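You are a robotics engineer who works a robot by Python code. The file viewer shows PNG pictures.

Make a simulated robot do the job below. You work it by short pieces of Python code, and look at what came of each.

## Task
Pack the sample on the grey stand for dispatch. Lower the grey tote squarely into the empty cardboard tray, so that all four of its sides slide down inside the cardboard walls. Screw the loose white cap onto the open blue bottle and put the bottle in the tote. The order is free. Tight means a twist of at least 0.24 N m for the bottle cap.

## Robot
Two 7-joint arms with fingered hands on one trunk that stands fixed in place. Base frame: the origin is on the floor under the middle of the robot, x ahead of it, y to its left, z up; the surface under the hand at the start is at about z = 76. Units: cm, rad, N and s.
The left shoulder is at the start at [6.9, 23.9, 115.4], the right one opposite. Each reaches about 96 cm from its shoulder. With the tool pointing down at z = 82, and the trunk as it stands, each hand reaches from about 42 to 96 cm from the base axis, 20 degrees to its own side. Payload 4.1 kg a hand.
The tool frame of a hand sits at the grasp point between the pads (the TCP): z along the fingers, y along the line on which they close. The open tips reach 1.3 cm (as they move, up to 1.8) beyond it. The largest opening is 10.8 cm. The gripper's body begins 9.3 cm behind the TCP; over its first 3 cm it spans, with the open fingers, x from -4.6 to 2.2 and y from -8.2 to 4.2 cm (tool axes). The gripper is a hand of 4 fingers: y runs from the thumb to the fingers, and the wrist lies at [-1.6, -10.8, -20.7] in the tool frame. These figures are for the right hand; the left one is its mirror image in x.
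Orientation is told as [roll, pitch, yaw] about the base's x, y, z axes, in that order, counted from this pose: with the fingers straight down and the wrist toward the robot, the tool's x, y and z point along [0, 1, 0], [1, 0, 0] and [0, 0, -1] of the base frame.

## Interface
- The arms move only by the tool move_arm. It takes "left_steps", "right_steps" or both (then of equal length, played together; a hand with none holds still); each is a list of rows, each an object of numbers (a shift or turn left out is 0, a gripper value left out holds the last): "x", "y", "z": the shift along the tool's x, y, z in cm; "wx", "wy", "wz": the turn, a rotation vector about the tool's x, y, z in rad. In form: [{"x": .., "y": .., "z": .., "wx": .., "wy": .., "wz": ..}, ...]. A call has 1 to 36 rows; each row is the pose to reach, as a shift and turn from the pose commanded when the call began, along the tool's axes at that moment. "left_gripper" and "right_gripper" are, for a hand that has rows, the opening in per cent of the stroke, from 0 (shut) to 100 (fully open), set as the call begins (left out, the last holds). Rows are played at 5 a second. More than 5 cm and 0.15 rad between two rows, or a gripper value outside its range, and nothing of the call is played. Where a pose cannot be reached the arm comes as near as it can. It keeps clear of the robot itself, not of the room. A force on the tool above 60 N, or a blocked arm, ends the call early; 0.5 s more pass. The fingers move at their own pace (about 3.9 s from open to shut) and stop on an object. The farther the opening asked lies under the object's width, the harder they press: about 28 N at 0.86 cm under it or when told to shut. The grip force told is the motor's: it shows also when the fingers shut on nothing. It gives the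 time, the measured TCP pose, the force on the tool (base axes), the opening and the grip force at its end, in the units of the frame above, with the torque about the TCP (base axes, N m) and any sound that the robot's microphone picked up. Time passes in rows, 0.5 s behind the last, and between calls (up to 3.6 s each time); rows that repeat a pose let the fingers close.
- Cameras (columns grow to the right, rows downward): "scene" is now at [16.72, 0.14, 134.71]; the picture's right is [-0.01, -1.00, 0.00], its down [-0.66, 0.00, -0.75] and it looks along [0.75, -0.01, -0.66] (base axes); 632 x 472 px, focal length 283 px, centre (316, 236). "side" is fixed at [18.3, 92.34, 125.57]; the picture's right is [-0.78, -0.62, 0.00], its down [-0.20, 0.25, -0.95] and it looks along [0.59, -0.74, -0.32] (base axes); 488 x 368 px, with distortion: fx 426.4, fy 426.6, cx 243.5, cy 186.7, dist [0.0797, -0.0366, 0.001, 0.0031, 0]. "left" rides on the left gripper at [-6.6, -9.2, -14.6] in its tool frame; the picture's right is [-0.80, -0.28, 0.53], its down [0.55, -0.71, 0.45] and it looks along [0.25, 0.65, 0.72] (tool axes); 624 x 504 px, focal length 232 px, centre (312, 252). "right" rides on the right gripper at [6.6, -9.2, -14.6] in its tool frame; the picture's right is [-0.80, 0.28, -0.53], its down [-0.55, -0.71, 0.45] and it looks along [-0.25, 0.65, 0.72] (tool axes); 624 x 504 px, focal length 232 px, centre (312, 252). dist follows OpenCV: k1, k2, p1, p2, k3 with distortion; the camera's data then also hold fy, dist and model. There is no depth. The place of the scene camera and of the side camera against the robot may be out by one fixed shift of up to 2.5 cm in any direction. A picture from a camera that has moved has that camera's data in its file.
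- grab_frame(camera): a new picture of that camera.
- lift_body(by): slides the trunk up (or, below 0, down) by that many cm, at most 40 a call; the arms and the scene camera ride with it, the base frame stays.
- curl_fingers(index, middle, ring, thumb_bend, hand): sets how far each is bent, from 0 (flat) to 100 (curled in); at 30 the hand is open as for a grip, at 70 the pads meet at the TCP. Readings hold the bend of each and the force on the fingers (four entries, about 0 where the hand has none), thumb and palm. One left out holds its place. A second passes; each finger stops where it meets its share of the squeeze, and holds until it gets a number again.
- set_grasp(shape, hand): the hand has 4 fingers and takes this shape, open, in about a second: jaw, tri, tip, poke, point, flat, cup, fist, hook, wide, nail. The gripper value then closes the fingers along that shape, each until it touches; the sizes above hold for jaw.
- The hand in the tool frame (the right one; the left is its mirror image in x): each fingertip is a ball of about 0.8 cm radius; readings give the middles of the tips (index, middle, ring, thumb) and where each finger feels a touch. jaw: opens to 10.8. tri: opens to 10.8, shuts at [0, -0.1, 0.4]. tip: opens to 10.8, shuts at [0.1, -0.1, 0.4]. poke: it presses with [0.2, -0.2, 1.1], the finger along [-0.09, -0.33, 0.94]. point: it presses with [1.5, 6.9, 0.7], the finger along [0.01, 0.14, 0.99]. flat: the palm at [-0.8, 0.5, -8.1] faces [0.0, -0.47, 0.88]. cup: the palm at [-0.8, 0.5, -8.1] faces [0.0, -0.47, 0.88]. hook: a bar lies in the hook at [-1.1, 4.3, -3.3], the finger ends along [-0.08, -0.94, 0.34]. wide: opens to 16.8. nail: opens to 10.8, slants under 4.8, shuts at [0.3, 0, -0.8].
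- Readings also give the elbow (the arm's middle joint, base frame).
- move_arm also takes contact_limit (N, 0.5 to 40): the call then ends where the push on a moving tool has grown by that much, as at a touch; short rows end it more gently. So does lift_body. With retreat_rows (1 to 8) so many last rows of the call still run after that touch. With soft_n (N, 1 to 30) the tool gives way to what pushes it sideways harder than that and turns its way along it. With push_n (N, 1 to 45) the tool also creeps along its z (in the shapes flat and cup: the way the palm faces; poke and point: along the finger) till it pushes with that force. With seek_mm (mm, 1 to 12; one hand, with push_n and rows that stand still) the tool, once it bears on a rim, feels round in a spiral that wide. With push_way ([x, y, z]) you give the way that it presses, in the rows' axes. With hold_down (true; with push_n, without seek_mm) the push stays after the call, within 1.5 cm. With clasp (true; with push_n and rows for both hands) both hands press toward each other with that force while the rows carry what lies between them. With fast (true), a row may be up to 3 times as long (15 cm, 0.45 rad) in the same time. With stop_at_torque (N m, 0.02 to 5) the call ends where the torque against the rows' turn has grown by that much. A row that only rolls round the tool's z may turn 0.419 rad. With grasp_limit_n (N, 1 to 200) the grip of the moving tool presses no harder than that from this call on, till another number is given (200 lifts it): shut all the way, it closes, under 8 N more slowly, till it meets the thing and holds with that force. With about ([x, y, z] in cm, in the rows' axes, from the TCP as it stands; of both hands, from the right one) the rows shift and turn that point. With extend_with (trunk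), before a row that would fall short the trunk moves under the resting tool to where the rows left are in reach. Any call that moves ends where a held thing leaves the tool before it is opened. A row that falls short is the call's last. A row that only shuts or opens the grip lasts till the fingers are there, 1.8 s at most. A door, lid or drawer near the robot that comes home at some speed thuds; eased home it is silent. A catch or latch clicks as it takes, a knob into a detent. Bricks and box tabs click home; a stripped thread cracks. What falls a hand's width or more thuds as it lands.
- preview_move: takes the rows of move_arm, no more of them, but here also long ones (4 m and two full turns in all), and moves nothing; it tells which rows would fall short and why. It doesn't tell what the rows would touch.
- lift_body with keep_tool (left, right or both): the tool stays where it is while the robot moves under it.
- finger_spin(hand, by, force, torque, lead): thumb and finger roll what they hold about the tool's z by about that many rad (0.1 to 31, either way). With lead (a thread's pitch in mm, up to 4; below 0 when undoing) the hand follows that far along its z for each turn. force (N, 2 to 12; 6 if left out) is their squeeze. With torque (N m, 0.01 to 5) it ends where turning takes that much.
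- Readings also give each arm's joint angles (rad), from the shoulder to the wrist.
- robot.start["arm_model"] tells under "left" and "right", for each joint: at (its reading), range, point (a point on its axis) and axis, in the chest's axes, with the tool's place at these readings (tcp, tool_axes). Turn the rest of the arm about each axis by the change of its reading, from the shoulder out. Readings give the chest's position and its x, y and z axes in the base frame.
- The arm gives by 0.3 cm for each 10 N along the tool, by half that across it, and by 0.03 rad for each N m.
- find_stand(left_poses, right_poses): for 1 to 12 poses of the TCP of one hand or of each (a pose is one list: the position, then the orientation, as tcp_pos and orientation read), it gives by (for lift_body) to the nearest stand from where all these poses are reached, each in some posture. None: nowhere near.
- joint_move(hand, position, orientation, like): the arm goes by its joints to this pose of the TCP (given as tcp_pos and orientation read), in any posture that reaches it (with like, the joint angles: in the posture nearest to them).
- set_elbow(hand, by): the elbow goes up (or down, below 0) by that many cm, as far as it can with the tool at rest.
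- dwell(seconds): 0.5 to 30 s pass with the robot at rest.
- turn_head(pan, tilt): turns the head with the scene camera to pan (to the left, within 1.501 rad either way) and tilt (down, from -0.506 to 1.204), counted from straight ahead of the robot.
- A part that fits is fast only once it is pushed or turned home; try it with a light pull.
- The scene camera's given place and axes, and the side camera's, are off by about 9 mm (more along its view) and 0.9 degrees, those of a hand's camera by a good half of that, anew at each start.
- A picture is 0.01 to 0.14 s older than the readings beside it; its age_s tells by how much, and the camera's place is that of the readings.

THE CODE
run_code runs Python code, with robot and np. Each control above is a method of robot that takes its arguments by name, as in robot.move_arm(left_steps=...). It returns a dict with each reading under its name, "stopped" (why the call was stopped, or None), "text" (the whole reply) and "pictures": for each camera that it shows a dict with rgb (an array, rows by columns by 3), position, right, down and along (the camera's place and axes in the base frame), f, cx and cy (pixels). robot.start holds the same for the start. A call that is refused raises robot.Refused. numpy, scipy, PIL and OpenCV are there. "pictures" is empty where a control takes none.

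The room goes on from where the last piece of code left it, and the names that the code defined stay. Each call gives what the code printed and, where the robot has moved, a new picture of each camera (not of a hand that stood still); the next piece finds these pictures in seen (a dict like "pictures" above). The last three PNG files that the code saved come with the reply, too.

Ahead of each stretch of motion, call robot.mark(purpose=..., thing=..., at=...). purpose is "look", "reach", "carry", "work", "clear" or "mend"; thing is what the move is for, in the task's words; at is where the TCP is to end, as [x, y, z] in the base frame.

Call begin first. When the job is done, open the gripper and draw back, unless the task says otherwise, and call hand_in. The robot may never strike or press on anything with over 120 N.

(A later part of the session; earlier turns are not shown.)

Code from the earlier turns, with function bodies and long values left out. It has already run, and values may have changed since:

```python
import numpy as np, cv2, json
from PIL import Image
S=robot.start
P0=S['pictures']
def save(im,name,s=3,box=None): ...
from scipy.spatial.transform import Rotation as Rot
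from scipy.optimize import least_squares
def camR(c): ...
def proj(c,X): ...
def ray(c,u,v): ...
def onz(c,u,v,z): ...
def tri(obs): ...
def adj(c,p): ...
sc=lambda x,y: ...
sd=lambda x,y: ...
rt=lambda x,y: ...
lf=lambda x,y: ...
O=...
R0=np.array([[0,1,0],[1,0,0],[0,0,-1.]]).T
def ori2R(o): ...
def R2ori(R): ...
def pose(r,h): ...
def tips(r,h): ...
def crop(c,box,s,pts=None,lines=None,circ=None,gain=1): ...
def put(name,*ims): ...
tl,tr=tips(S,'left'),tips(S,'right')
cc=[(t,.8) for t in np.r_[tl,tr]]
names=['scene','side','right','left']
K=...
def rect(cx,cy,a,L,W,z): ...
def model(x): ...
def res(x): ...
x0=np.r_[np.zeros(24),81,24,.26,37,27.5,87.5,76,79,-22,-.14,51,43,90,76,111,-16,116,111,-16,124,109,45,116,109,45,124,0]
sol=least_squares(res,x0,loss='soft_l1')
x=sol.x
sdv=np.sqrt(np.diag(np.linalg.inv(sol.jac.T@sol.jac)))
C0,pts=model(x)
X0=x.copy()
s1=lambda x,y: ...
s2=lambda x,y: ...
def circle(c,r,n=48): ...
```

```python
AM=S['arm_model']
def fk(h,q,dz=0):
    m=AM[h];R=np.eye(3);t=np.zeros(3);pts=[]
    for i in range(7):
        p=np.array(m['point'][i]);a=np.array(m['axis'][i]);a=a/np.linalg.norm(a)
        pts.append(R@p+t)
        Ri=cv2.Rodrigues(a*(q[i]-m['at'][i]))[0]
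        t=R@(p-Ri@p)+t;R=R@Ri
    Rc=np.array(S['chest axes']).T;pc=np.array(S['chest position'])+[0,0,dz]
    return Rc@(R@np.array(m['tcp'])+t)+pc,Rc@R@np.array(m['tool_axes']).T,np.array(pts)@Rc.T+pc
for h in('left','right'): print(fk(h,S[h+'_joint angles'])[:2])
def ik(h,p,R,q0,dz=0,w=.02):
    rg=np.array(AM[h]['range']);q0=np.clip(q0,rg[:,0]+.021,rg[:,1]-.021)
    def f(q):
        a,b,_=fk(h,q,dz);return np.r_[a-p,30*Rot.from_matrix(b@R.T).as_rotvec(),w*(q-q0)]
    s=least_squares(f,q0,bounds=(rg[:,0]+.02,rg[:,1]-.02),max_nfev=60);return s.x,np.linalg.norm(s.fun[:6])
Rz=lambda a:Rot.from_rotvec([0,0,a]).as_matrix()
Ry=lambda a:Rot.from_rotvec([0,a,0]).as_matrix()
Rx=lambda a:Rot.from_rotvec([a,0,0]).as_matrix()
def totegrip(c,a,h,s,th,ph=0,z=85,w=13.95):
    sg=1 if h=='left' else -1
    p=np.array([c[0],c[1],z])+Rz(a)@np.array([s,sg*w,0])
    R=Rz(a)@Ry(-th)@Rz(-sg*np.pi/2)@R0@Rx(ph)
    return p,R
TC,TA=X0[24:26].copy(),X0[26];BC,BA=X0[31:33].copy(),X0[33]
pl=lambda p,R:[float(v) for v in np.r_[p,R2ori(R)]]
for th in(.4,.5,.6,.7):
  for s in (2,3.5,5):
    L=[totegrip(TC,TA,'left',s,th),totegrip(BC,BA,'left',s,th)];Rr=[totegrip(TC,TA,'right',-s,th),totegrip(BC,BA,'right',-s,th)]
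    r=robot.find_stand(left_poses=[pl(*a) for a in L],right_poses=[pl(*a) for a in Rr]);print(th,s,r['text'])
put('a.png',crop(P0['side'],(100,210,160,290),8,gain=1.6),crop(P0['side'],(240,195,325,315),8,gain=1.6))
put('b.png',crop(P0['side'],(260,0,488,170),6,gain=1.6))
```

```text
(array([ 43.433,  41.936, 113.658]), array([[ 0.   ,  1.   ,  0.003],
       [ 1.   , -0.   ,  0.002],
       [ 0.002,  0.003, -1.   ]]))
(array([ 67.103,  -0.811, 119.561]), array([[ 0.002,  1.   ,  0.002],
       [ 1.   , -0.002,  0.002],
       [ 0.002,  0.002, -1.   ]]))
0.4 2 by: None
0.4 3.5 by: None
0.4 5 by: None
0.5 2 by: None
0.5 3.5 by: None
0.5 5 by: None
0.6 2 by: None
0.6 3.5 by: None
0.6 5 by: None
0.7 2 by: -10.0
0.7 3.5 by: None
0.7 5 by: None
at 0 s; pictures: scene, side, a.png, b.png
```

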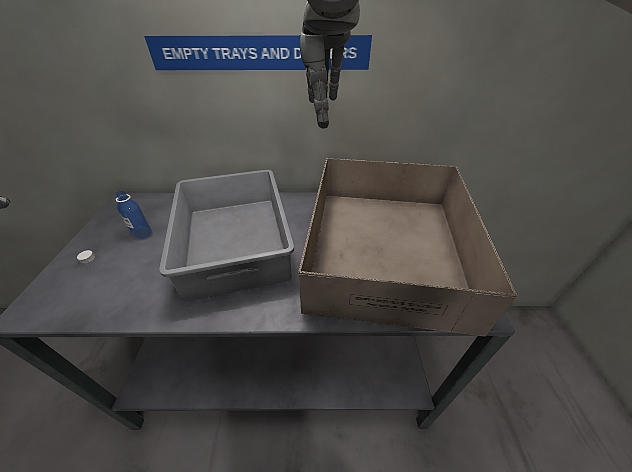

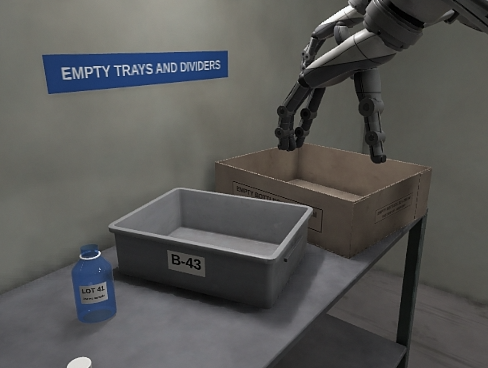

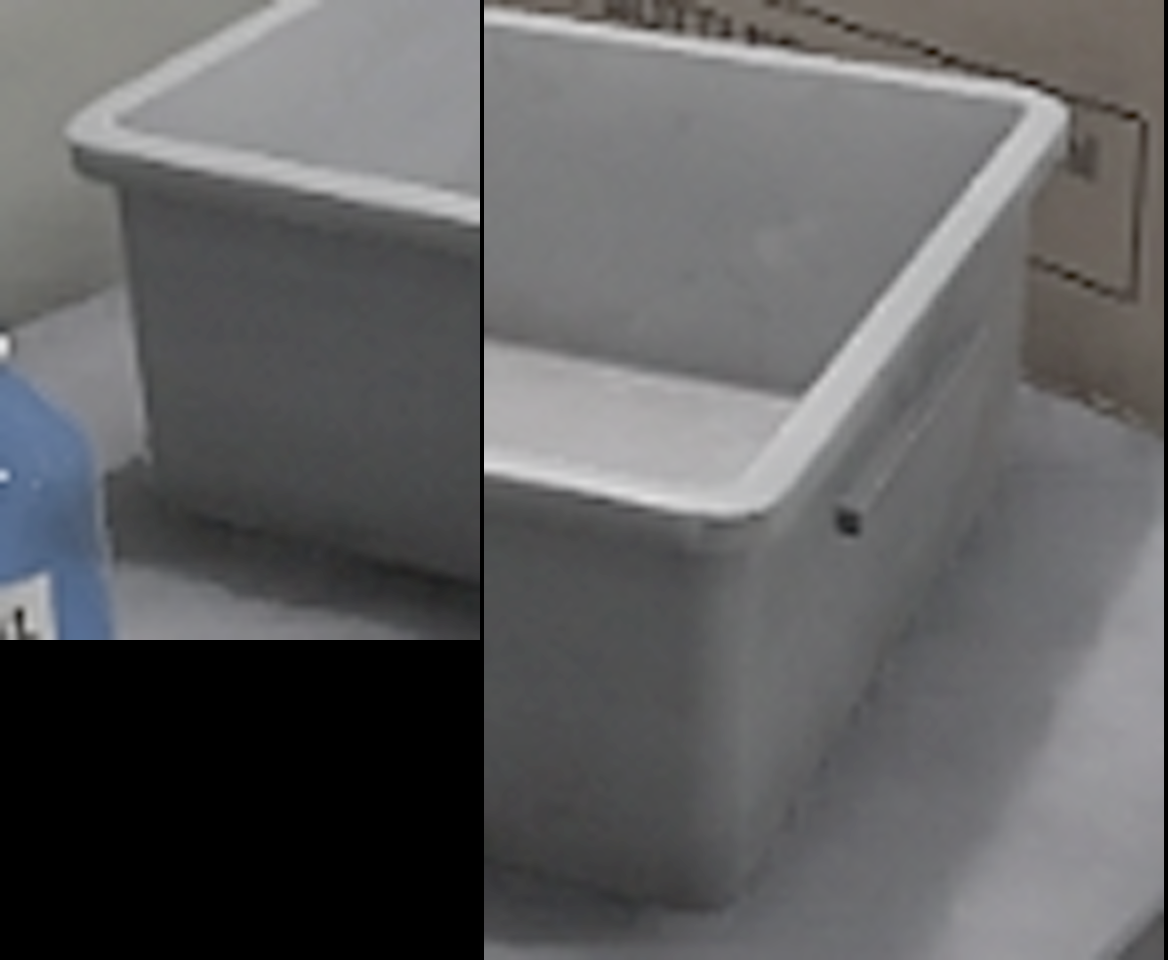

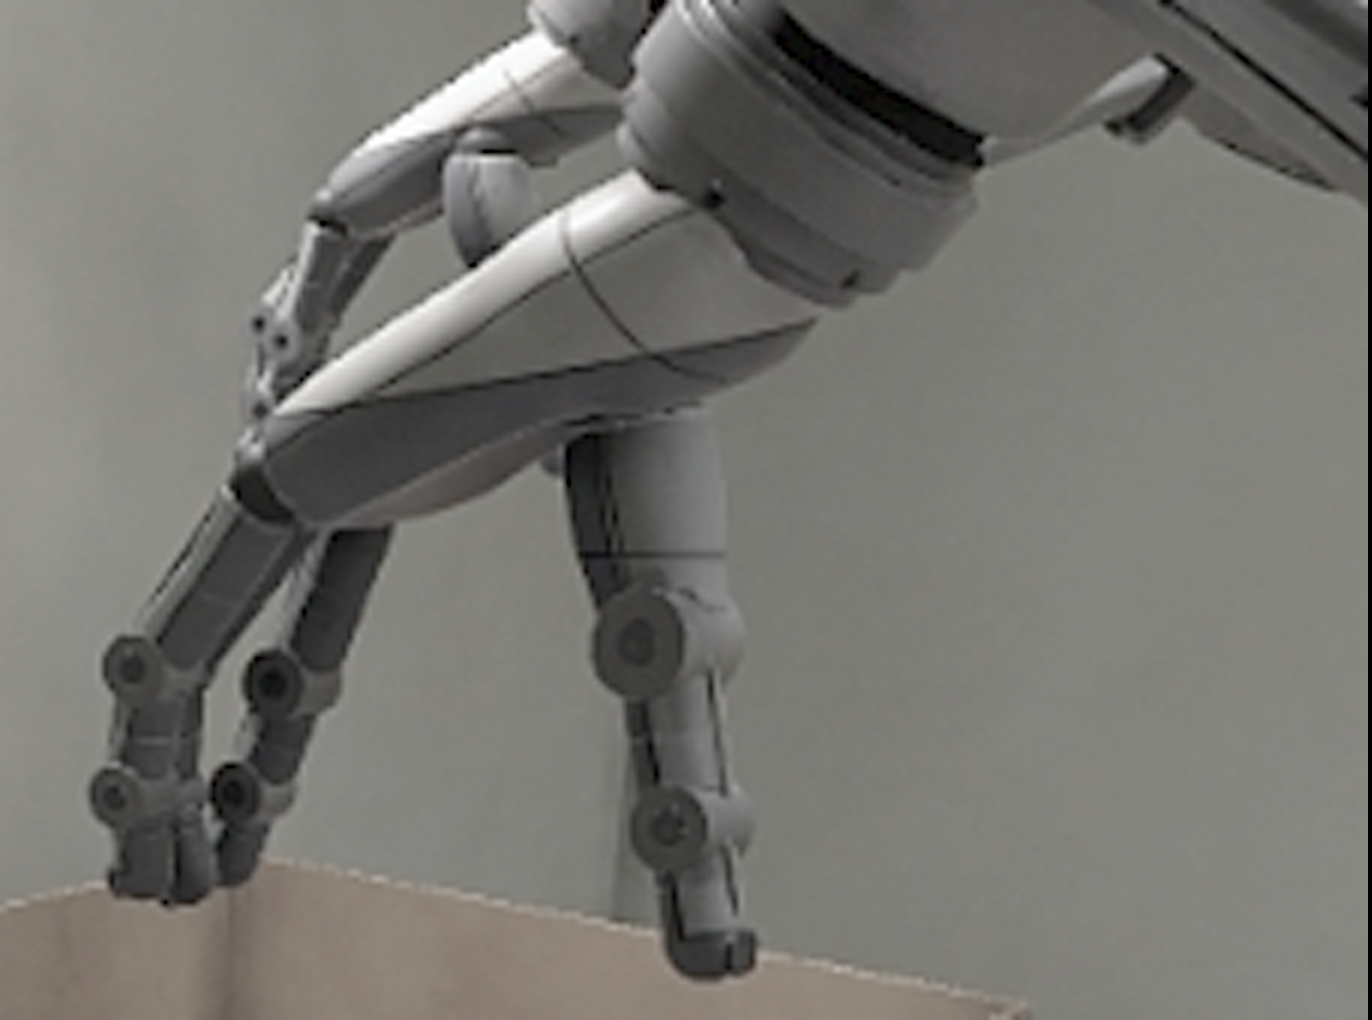

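```python
import time
rng=np.random.default_rng(0)
def multi(h,p,R,dz,n=8):
    rg=np.array(AM[h]['range']);out=[]
    for i in range(n):
        q0=np.array(S[h+'_joint angles']) if i==0 else rng.uniform(rg[:,0],rg[:,1])
        q,e=ik(h,p,R,q0,dz);out.append((round(e,2),q))
    return out
t0=time.time()
for h,c,a,s in(('left',TC,TA,2),('left',BC,BA,2),('right',TC,TA,-2),('right',BC,BA,-2)):
    p,R=totegrip(c,a,h,s,.6);print(h,p,R2ori(R))
    for e,q in multi(h,p,R,-10,5):
        P=fk(h,q,-10)[2];print('  ',e,q,'elb',P[3].round(0),'wr',P[5].round(0),np.linalg.norm(P[5]-P[1]).round(1))
print(time.time()-t0)
for th in(.5,.6,.7,.8):
    o=[]
    for s in(-2,0,2,4,6):
        o.append((s,robot.find_stand(left_poses=[pl(*totegrip(BC,BA,'left',s,th))])['by'],robot.find_stand(right_poses=[pl(*totegrip(TC,TA,'right',-s,th))])['by']))
    print(th,o)
```

```text
left [79.94  38.103 85.   ] [ 0.6    0.    -1.316]
   0.0 [ 1.879  0.98  -2.428  1.141 -2.842 -0.535 -2.198] elb [ 39.  42. 122.] wr [ 67.  46. 103.] 62.7
   0.0 [ 1.162  1.156 -1.27   1.054 -0.854  0.719  1.399] elb [ 35.  52. 105.] wr [ 67.  46. 103.] 62.5
   0.0 [ 1.863  0.366  2.546  0.999 -1.319 -1.23  -2.599] elb [ 46.  25. 117.] wr [ 67.  46. 103.] 62.7
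   0.0 [ 1.795  0.268  2.308  1.018 -1.103 -1.361 -2.555] elb [ 47.  22. 114.] wr [ 67.  46. 103.] 62.6
   8.42 [-1.132  2.546  0.552  1.64   0.989  0.262  0.103] elb [ 29.  49. 123.] wr [ 58.  46. 106.] 57.8
left [82.498 -7.203 85.   ] [ 0.6    0.    -1.716]
   0.0 [ 1.928  0.248 -2.305  0.821 -2.842 -0.537 -1.95 ] elb [ 46.  15. 118.] wr [ 74.   5. 103.] 67.4
   0.0 [ 1.371  0.358 -1.066  0.684 -1.303  0.845  1.567] elb [ 47.  25. 101.] wr [ 74.   5. 103.] 67.3
   0.0 [ 1.928  0.248 -2.305  0.821 -2.842 -0.537 -1.95 ] elb [ 46.  15. 118.] wr [ 74.   5. 103.] 67.4
   0.0 [ 1.928  0.248 -2.305  0.821 -2.842 -0.537 -1.95 ] elb [ 46.  15. 118.] wr [ 74.   5. 103.] 67.4
   0.0 [ 1.928  0.248 -2.305  0.821 -2.842 -0.537 -1.95 ] elb [ 46.  15. 118.] wr [ 74.   5. 103.] 67.4
right [83.094 10.095 85.   ] [-0.6    0.     1.825]
   0.0 [ 1.862  0.145 -2.31   0.576 -2.842 -0.726 -1.981] elb [ 46. -13. 114.] wr [ 76.  -3. 103.] 69.9
   0.0 [ 1.879  0.092 -2.509  0.52  -2.596 -0.781 -2.045] elb [ 45. -11. 114.] wr [ 76.  -3. 103.] 69.9
   0.0 [ 1.266  0.103 -0.469  0.904  1.118 -1.165 -1.351] elb [ 45. -18.  96.] wr [ 76.  -3. 103.] 69.9
   0.0 [ 1.575  0.305 -1.797  0.577 -0.337  0.733  1.175] elb [ 48. -21. 106.] wr [ 76.  -3. 103.] 69.8
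   0.0 [ 1.496  0.278 -1.473  0.499 -0.72   0.822  1.266] elb [ 47. -20. 104.] wr [ 76.  -3. 103.] 69.8
right [ 74.505 -34.231  85.   ] [-0.6    0.     1.426]
   0.0 [ 1.969  1.063 -2.433  1.404 -2.842 -0.452 -2.301] elb [ 37. -44. 124.] wr [ 63. -43. 103.] 57.6
   0.0 [ 0.727  0.857 -0.18   1.253 -1.717  1.249  1.61 ] elb [ 33. -49.  90.] wr [ 63. -43. 103.] 57.7
   40.08 [2.947 2.546 2.546 2.425 2.666 0.635 2.982] elb [  5. -58.  94.] wr [ 23. -32.  80.] 34.7
   26.79 [ 2.947  1.726  2.546  2.147  0.848  0.485 -0.418] elb [ 11. -58. 124.] wr [ 36. -56. 101.] 44.6
   0.0 [ 1.775  0.072  2.097  1.308 -0.911 -1.634 -2.672] elb [ 47. -16. 112.] wr [ 63. -43. 103.] 57.4
1.0626389980316162
0.5 [(-2, -10.0, None), (0, None, None), (2, None, None), (4, None, None), (6, None, -10.0)]
0.6 [(-2, -10.0, None), (0, -10.0, None), (2, None, None), (4, None, -10.0), (6, None, -10.0)]
0.7 [(-2, -10.0, None), (0, -10.0, None), (2, -10.0, -10.0), (4, None, -10.0), (6, None, -10.0)]
0.8 [(-2, -10.0, None), (0, -10.0, -10.0), (2, -10.0, -10.0), (4, -10.0, -10.0), (6, None, -10.0)]
at 0 s; pictures: scene, side
```

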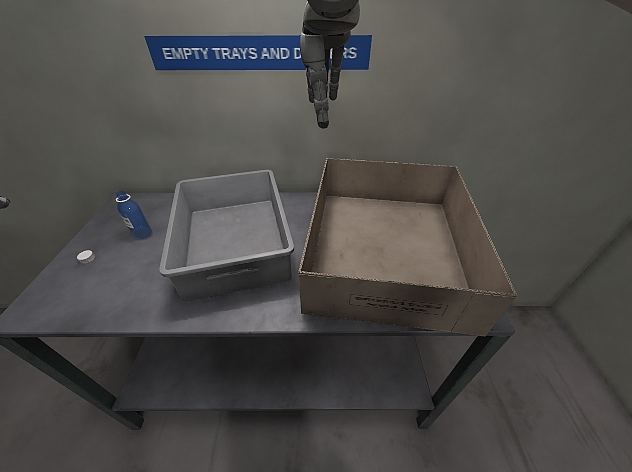

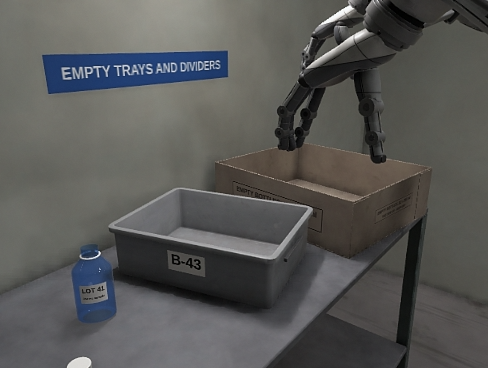

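```python
def ikc(h,p,R,q0,dz):
    rg=np.array(AM[h]['range']);q0=np.clip(q0,rg[:,0]+.021,rg[:,1]-.021)
    def f(q):
        a,b,P=fk(h,q,dz);m=np.minimum(q-rg[:,0],rg[:,1]-q)
        return np.r_[a-p,30*Rot.from_matrix(b@R.T).as_rotvec(),.05*(q-q0),.2*np.maximum(0,.5-m)]
    s=least_squares(f,q0,bounds=(rg[:,0]+.02,rg[:,1]-.02),max_nfev=60);return s.x,np.linalg.norm(s.fun[:6])
TH,PH=.6,.18
SS={'left':0,'right':-4.5}
print(totegrip(TC,TA,'left',0,0,PH)[1]@[1.6,-10.8,-20.7],totegrip(TC,TA,'left',0,0,-PH)[1]@[1.6,-10.8,-20.7])
path=[(TC,TA,85.4),(TC+[-2,0],TA,95),(TC+[-3,-3],TA,103),((TC+BC)/2+[-2,0],(TA+BA)/2,104),(BC,BA,103),(BC,BA,95),(BC,BA,85.8)]
for h in('left','right'):
  for n,q in(('B',[1.88,.6,-2.3,.9,-2.7,-.55,-2.1]),('flip',[1.2,.6,-1.2,.9,2.2,-.75,-1.7]),('A',[1.2,.6,-1.2,.9,-.9,.75,1.4])):
    print(h,n);q=np.array(q)
    for c,a,z in path:
        p,R=totegrip(c,a,h,SS[h],TH,PH,z);q,e=ikc(h,p,R,q,-8);P=fk(h,q,-8)[2];print('  ',round(e,2),q.round(2),P[3].round(0),P[5].round(0),np.linalg.norm(P[5]-P[1]).round(1))
```

```text
[-0.194  7.1   22.299] [-2.06  14.273 18.432]
left B
   1.17 [ 1.96  0.93 -2.55  1.32 -2.84 -0.29 -2.14] [ 40.  40. 126.] [ 65.  42. 104.] 59.5
   4.98 [ 2.11  1.05 -2.55  1.41 -2.84 -0.33 -2.16] [ 35.  43. 130.] [ 63.  43. 110.] 57.5
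   7.95 [ 2.24  1.07 -2.55  1.44 -2.84 -0.37 -2.1 ] [ 33.  42. 133.] [ 62.  42. 116.] 56.8
   3.27 [ 2.35  0.7  -2.55  1.4  -2.84 -0.42 -1.88] [ 36.  28. 137.] [ 65.  24. 121.] 57.7
   0.0 [ 2.28  0.2  -2.55  0.91 -2.81 -0.65 -1.65] [ 39.  11. 131.] [ 70.   2. 122.] 66.2
   0.0 [ 2.19  0.17 -2.55  0.96 -2.75 -0.52 -1.75] [ 41.  10. 128.] [ 70.   2. 114.] 65.3
   0.0 [ 2.06  0.12 -2.55  0.95 -2.69 -0.41 -1.87] [ 43.  10. 123.] [ 70.   2. 105.] 65.3
left flip
   0.0 [ 1.17  1.21 -1.21  1.6   1.4  -0.7  -0.74] [ 33.  53. 108.] [ 65.  41. 105.] 59.3
   0.0 [ 1.28  1.3  -1.16  1.69  1.5  -0.85 -0.73] [ 31.  54. 113.] [ 63.  41. 114.] 57.5
   0.0 [ 1.41  1.31 -1.12  1.72  1.55 -0.99 -0.67] [ 32.  53. 116.] [ 62.  38. 122.] 56.9
   0.0 [ 1.54  0.99 -1.16  1.66  1.49 -1.02 -0.59] [ 41.  44. 116.] [ 66.  22. 123.] 58.1
   0.0 [ 1.68  0.5  -1.19  1.23  1.51 -1.   -0.73] [ 47.  26. 116.] [ 70.   2. 122.] 66.1
   0.0 [ 1.56  0.49 -1.24  1.3   1.4  -0.9  -0.68] [ 47.  27. 111.] [ 70.   2. 114.] 65.1
   0.0 [ 1.44  0.45 -1.3   1.29  1.28 -0.79 -0.65] [ 47.  27. 106.] [ 70.   2. 105.] 65.1
left A
   0.0 [ 1.21  1.18 -1.3   1.19 -1.23  0.68  1.78] [ 34.  52. 109.] [ 65.  41. 105.] 59.3
   0.0 [ 1.34  1.28 -1.29  1.28 -1.24  0.82  1.88] [ 32.  54. 114.] [ 63.  41. 114.] 57.4
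   0.0 [ 1.49  1.29 -1.28  1.3  -1.27  0.95  1.99] [ 33.  53. 117.] [ 62.  38. 122.] 56.8
   0.0 [ 1.62  0.98 -1.31  1.24 -1.32  0.95  2.07] [ 41.  43. 118.] [ 66.  22. 123.] 58.1
   0.0 [ 1.72  0.47 -1.31  0.78 -1.26  0.97  1.91] [ 47.  24. 117.] [ 70.   2. 122.] 66.1
   0.0 [ 1.61  0.46 -1.34  0.85 -1.32  0.85  1.93] [ 47.  26. 113.] [ 70.   2. 114.] 65.1
   0.0 [ 1.49  0.42 -1.38  0.85 -1.36  0.73  1.91] [ 47.  26. 108.] [ 70.   2. 105.] 65.0
right B
   0.0 [ 2.02  0.08 -2.54  0.83 -2.68 -0.51 -1.94] [ 43.  -9. 120.] [ 72.  -0. 105.] 66.9
   0.0 [ 2.21  0.15 -2.54  0.96 -2.66 -0.57 -1.89] [ 40. -10. 128.] [ 70.  -0. 114.] 65.0
   0.0 [ 2.33  0.25 -2.55  1.02 -2.7  -0.66 -1.85] [ 38. -12. 133.] [ 69.  -3. 122.] 64.2
   1.57 [ 2.41  0.67 -2.55  1.48 -2.84 -0.43 -1.89] [ 35. -27. 139.] [ 63. -21. 122.] 56.0
   7.87 [ 2.27  1.11 -2.55  1.52 -2.84 -0.4  -2.19] [ 32. -44. 134.] [ 60. -42. 116.] 55.1
   4.71 [ 2.18  1.08 -2.55  1.59 -2.84 -0.27 -2.23] [ 34. -43. 132.] [ 59. -40. 111.] 53.4
   0.91 [ 2.07  1.01 -2.55  1.58 -2.84 -0.19 -2.24] [ 37. -42. 129.] [ 60. -39. 104.] 53.6
right flip
   0.0 [ 1.56  0.41 -1.48  1.19  1.56 -0.65 -0.83] [ 48. -24. 110.] [ 72.  -0. 105.] 66.7
   0.0 [ 1.69  0.5  -1.43  1.31  1.61 -0.75 -0.76] [ 47. -26. 116.] [ 70.  -0. 114.] 64.8
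   0.0 [ 1.77  0.6  -1.37  1.37  1.71 -0.86 -0.8 ] [ 46. -29. 120.] [ 69.  -3. 122.] 63.9
   0.0 [ 1.71  1.04 -1.4   1.76  1.62 -0.85 -0.61] [ 39. -44. 121.] [ 63. -20. 123.] 56.0
   0.0 [ 1.61  1.41 -1.4   1.81  1.72 -0.84 -0.78] [ 29. -54. 121.] [ 60. -39. 122.] 54.6
   0.0 [ 1.49  1.39 -1.46  1.87  1.57 -0.69 -0.71] [ 30. -55. 118.] [ 60. -39. 114.] 53.3
   0.0 [ 1.33  1.34 -1.51  1.87  1.36 -0.54 -0.61] [ 31. -55. 114.] [ 60. -39. 105.] 53.2
right A
   0.0 [ 1.51  0.35 -1.45  0.74 -1.15  0.73  1.68] [ 48. -23. 107.] [ 72.  -0. 105.] 66.7
   0.0 [ 1.65  0.45 -1.45  0.88 -1.15  0.81  1.82] [ 47. -25. 114.] [ 70.  -0. 114.] 64.8
   0.0 [ 1.74  0.55 -1.42  0.94 -1.12  0.91  1.84] [ 46. -28. 118.] [ 69.  -3. 122.] 63.9
   0.0 [ 1.7   1.01 -1.45  1.34 -1.19  0.87  2.02] [ 40. -43. 121.] [ 63. -20. 123.] 56.0
   0.0 [ 1.57  1.37 -1.43  1.41 -1.12  0.88  1.87] [ 30. -54. 119.] [ 60. -39. 122.] 54.6
   0.0 [ 1.44  1.36 -1.46  1.47 -1.15  0.73  1.86] [ 31. -55. 116.] [ 60. -39. 114.] 53.3
   0.0 [ 1.3   1.31 -1.49  1.47 -1.19  0.57  1.82] [ 31. -55. 112.] [ 60. -39. 105.] 53.2
at 0 s; pictures: none, as the robot has not moved
```

```python
PRE={};LIKE={}
for h,q in(('left',[1.28,1.3,-1.16,1.69,1.5,-.85,-.73]),('right',[1.69,.5,-1.43,1.31,1.61,-.75,-.76])):
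    p,R=totegrip(TC,TA,h,SS[h],TH,PH,104);q,e=ikc(h,p,R,np.array(q),0);PRE[h]=(p,R);LIKE[h]=q
    print(h,p,R2ori(R),q,e)
    q0=np.array(S[h+'_joint angles'])
    for t in np.linspace(0,1,11):
        a,b,P=fk(h,q0+(q-q0)*t);print('  ',a.round(0),b[:,2].round(2),P[5].round(0),P[3].round(0))
```

```text
left [ 78.005  37.6   104.   ] [ 0.608  0.148 -1.214] [ 1.312  1.256 -1.15   1.6    1.536 -0.876 -0.787] 3.200513618566878e-05
   [ 43.  42. 114.] [ 0.  0. -1.] [ 33.  44. 134.] [  9.  62. 120.]
   [ 45.  33. 117.] [-0.01 -0.49 -0.87] [ 34.  45. 134.] [ 11.  62. 118.]
   [ 46.  27. 125.] [-0.07 -0.86 -0.5 ] [ 36.  46. 135.] [ 13.  62. 117.]
   [ 49.  26. 133.] [-0.08 -1.    0.02] [ 39.  48. 134.] [ 15.  61. 116.]
   [ 54.  29. 141.] [ 0.03 -0.86  0.5 ] [ 43.  49. 134.] [ 18.  61. 115.]
   [ 62.  35. 143.] [ 0.27 -0.54  0.8 ] [ 47.  49. 132.] [ 20.  60. 115.]
   [ 71.  40. 141.] [ 0.59 -0.17  0.79] [ 52.  49. 131.] [ 23.  59. 115.]
   [ 78.  43. 133.] [0.85 0.13 0.51] [ 56.  48. 129.] [ 26.  58. 116.]
   [ 83.  43. 123.] [0.96 0.29 0.04] [ 60.  46. 127.] [ 29.  56. 117.]
   [ 82.  41. 112.] [ 0.83  0.34 -0.45] [ 63.  44. 125.] [ 31.  55. 119.]
   [ 78.  38. 104.] [ 0.49  0.31 -0.81] [ 65.  41. 123.] [ 33.  53. 121.]
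right [ 80.674   9.466 104.   ] [-0.608  0.148  1.723] [ 1.689  0.45  -1.391  1.188  1.675 -0.797 -0.872] 7.036433069664457e-05
   [ 67.  -1. 120.] [ 0.  0. -1.] [ 56.  -2. 140.] [ 43. -32. 134.]
   [ 62.   9. 120.] [-0.23  0.37 -0.9 ] [ 56.  -2. 140.] [ 44. -31. 133.]
   [ 58.  16. 125.] [-0.43  0.67 -0.61] [ 57.  -1. 141.] [ 44. -31. 132.]
   [ 57.  21. 132.] [-0.49  0.86 -0.18] [ 58.  -1. 141.] [ 45. -30. 131.]
   [ 60.  23. 139.] [-0.34  0.9   0.27] [ 60.  -1. 141.] [ 45. -29. 130.]
   [ 67.  22. 144.] [-0.01  0.81  0.58] [ 62.  -1. 140.] [ 46. -28. 129.]
   [ 76.  19. 143.] [0.41 0.63 0.65] [ 65.  -1. 138.] [ 46. -27. 128.]
   [ 84.  16. 137.] [0.79 0.42 0.45] [ 67.  -1. 135.] [ 46. -27. 127.]
   [ 88.  13. 127.] [0.97 0.22 0.05] [ 69.  -1. 132.] [ 47. -26. 126.]
   [ 87.  10. 115.] [ 0.9   0.06 -0.43] [ 71.  -1. 128.] [ 47. -25. 125.]
   [ 81.   9. 104.] [ 0.58 -0.03 -0.81] [ 72.  -0. 123.] [ 47. -24. 123.]
at 0 s; pictures: none, as the robot has not moved
```

```python
def show(r,hs=('left','right')):
    print('t',r['time_s'],'stopped:',r['stopped'],'chest z',r['chest position'][2])
    for h in hs:
        print(h,r[h+'_tcp_pos'],r[h+'_orientation'],'F',r[h+'_wrist_force'],'T',r[h+'_ft_torque'],'w',r[h+'_gripper_width'],'g',r[h+'_gripper_force'],'ff',r[h+'_finger forces'],'\n   q',r[h+'_joint angles'],'tips',r[h+'_fingertips'])
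    for k in r:
        if k not in S: print('  *',k,r[k])
robot.mark(purpose='reach',thing='grey tote',at=[78.0,37.6,85.4])
h='left'
try:
    r=robot.joint_move(hand=h,position=[float(v) for v in PRE[h][0]],orientation=[float(v) for v in R2ori(PRE[h][1])],like=[float(v) for v in LIKE[h]]);print(r['text'])
except robot.Refused as e: print('refused',e)
```

```text
time_s: 4.6
left_tcp_pos: [77.93, 37.54, 104.06]
left_orientation: [0.607, 0.153, -1.214]
left_wrist_force: [0.2, -0.3, 0.9]
left_ft_torque: [0.02, -0.02, 0.01]
left_gripper_width: 10.77
left_gripper_force: 0.0
left_shape: jaw
left_bend: [30.0, 30.0, 30.0, 30.0]
left_finger forces: [0.0, 0.0, 0.0, 0.0, 0.0, 0.0]
left_fingertips: [[-0.87, 6.09, 0.38], [1.0, 6.22, 0.39], [2.8, 6.2, 0.08], [0.76, -6.09, 0.13]]
left_joint angles: [1.283, 1.257, -1.098, 1.627, 1.503, -0.908, -0.764]
left_elbow: [32.85, 53.32, 120.57]
right_tcp_pos: [67.37, -0.5, 119.25]
right_orientation: [-0.002, 0.001, -0.001]
right_wrist_force: [-0.5, 0.5, 0.1]
right_ft_torque: [0.0, -0.01, -0.01]
right_gripper_width: 10.8
right_gripper_force: 0.1
right_shape: jaw
right_bend: [30.0, 30.0, 30.0, 30.0]
right_finger forces: [0.0, 0.0, 0.1, 0.1, 0.2, 0.0]
right_fingertips: [[0.83, 6.14, 0.4], [-0.97, 6.22, 0.41], [-2.81, 6.24, 0.0], [-0.69, -6.12, 0.13]]
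right_joint angles: [1.892, 0.728, -1.218, 1.337, -1.768, 1.508, -2.122]
right_elbow: [42.88, -32.04, 133.93]
trunk travel left (down, up): [-66.1, 27.9]
chest position: [0.53, 0.06, 115.38]
chest axes: [[1.0, 0.0, -0.0048], [0.0, 1.0, -0.0013], [0.0048, 0.0013, 1.0]]
head pan, tilt: [-0.009, 0.721]
at 5 s; pictures: scene, left, side
```

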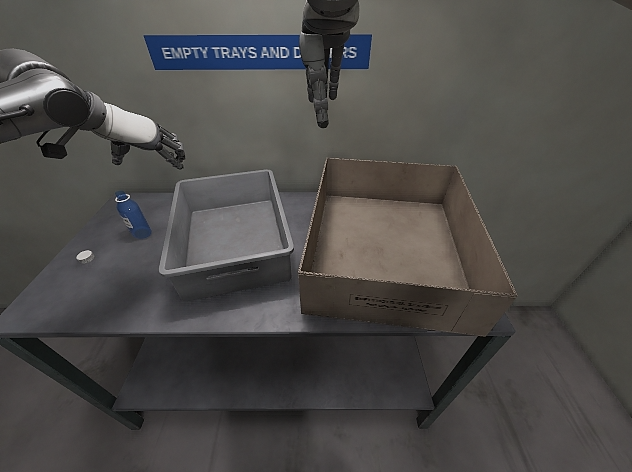

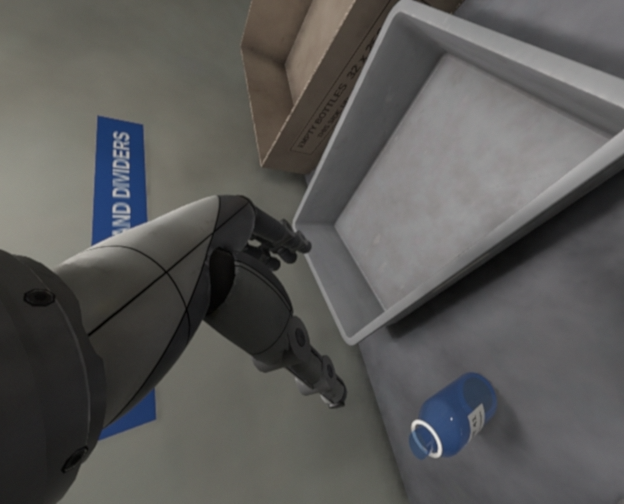

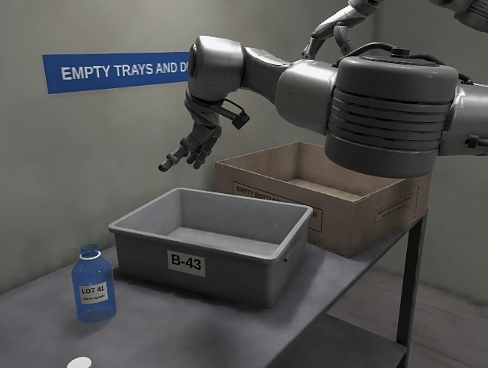

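```python
LOG={'s1':(r,dict(seen))}
robot.mark(purpose='reach',thing='grey tote',at=[80.7,9.5,85.4])
h='right'
r=robot.joint_move(hand=h,position=[float(v) for v in PRE[h][0]],orientation=[float(v) for v in R2ori(PRE[h][1])],like=[float(v) for v in LIKE[h]]);show(r)
if r['stopped'] is None and abs(np.array(r['right_joint angles'])-LIKE[h]).max()<.6:
    r=robot.lift_body(by=-10);show(r)
```

```text
t 9.4 stopped: None chest z 115.39
left [77.93, 37.53, 104.03] [0.607, 0.153, -1.214] F [0.0, 0.6, 0.3] T [-0.03, -0.01, 0.03] w 10.77 g 0.1 ff [0.1, 0.0, 0.0, 0.0, 0.0, 0.1] 
   q [1.283, 1.257, -1.098, 1.628, 1.501, -0.906, -0.763] tips [[-0.87, 6.09, 0.38], [1.0, 6.22, 0.39], [2.8, 6.2, 0.08], [0.76, -6.09, 0.13]]
right [80.67, 9.45, 104.1] [-0.611, 0.153, 1.72] F [-0.5, 0.1, -0.1] T [0.02, -0.01, -0.02] w 10.8 g 0.1 ff [0.1, 0.0, 0.0, 0.0, 0.0, 0.1] 
   q [1.719, 0.476, -1.442, 1.232, 1.689, -0.763, -0.84] tips [[0.83, 6.14, 0.4], [-0.97, 6.22, 0.41], [-2.81, 6.24, 0.0], [-0.69, -6.12, 0.13]]
t 11.3 stopped: None chest z 105.44
left [77.95, 37.51, 94.09] [0.607, 0.153, -1.214] F [0.0, 0.5, -0.7] T [-0.02, 0.05, 0.01] w 10.77 g 0.1 ff [0.0, 0.1, 0.0, 0.0, 0.0, 0.0] 
   q [1.283, 1.258, -1.101, 1.628, 1.503, -0.904, -0.763] tips [[-0.87, 6.09, 0.38], [1.0, 6.22, 0.39], [2.8, 6.2, 0.08], [0.76, -6.09, 0.13]]
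right [80.52, 9.54, 94.08] [-0.611, 0.153, 1.72] F [0.3, -0.1, 0.6] T [-0.02, 0.01, -0.01] w 10.8 g 0.0 ff [0.1, 0.0, 0.1, 0.0, 0.1, 0.0] 
   q [1.717, 0.475, -1.44, 1.23, 1.689, -0.763, -0.841] tips [[0.83, 6.14, 0.4], [-0.97, 6.22, 0.41], [-2.81, 6.24, 0.0], [-0.69, -6.12, 0.13]]
at 11 s; pictures: scene, right, left, side
```

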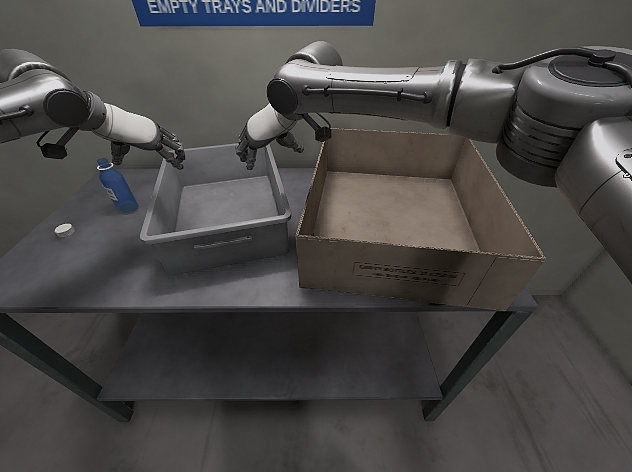

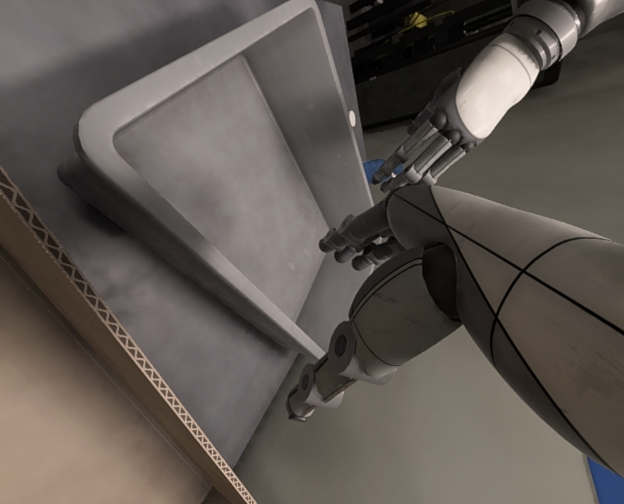

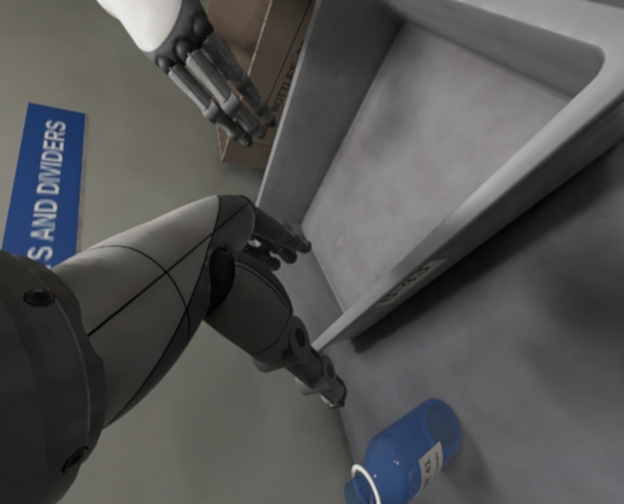

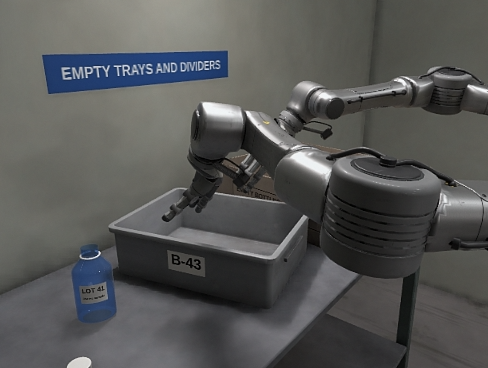

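```python
LOG['s2']=(r,dict(seen))
CAL={n:np.r_[camR(P0[n])@X0[6*i:6*i+3],camR(P0[n])@X0[6*i+3:6*i+6]] for i,n in enumerate(names)}
def cal(c,n,p=None):
    p=CAL[n] if p is None else p;R=camR(c).T
    return adj(c,np.r_[R@p[:3],R@p[3:]])
def loop(d):
    v=list(d.values());v=v+v[:1];return [np.linspace(v[i],v[i+1],30) for i in range(4)]
def vis(c,L):
    o=[]
    for l in L:
        m=(l-c['position'])@c['along']>3
        if m.sum()>1:o.append(l[m])
    return o
t=X0[24:31];b=X0[31:38]
L=loop(rect(*t[:3],t[3]+.3,t[4]+.3,t[5]))+loop(rect(*t[:3],40,30,t[5]))+loop(rect(*b[:6]))+[circle([86,54.4,89.27],1.75),circle([86,54.4,76.3],3.4)]
ims=[crop(cal(seen[n],n),(0,0,624,504),2,lines=vis(seen[n],L),gain=1.3) for n in('right','left')]
put('a.png',ims[0]);put('b.png',ims[1]);put('c.png',crop(cal(LOG['s1'][1]['left'],'left'),(200,0,624,504),3,lines=vis(LOG['s1'][1]['left'],L),gain=1.3))
```

```text
at 11 s; pictures: a.png, b.png, c.png
```

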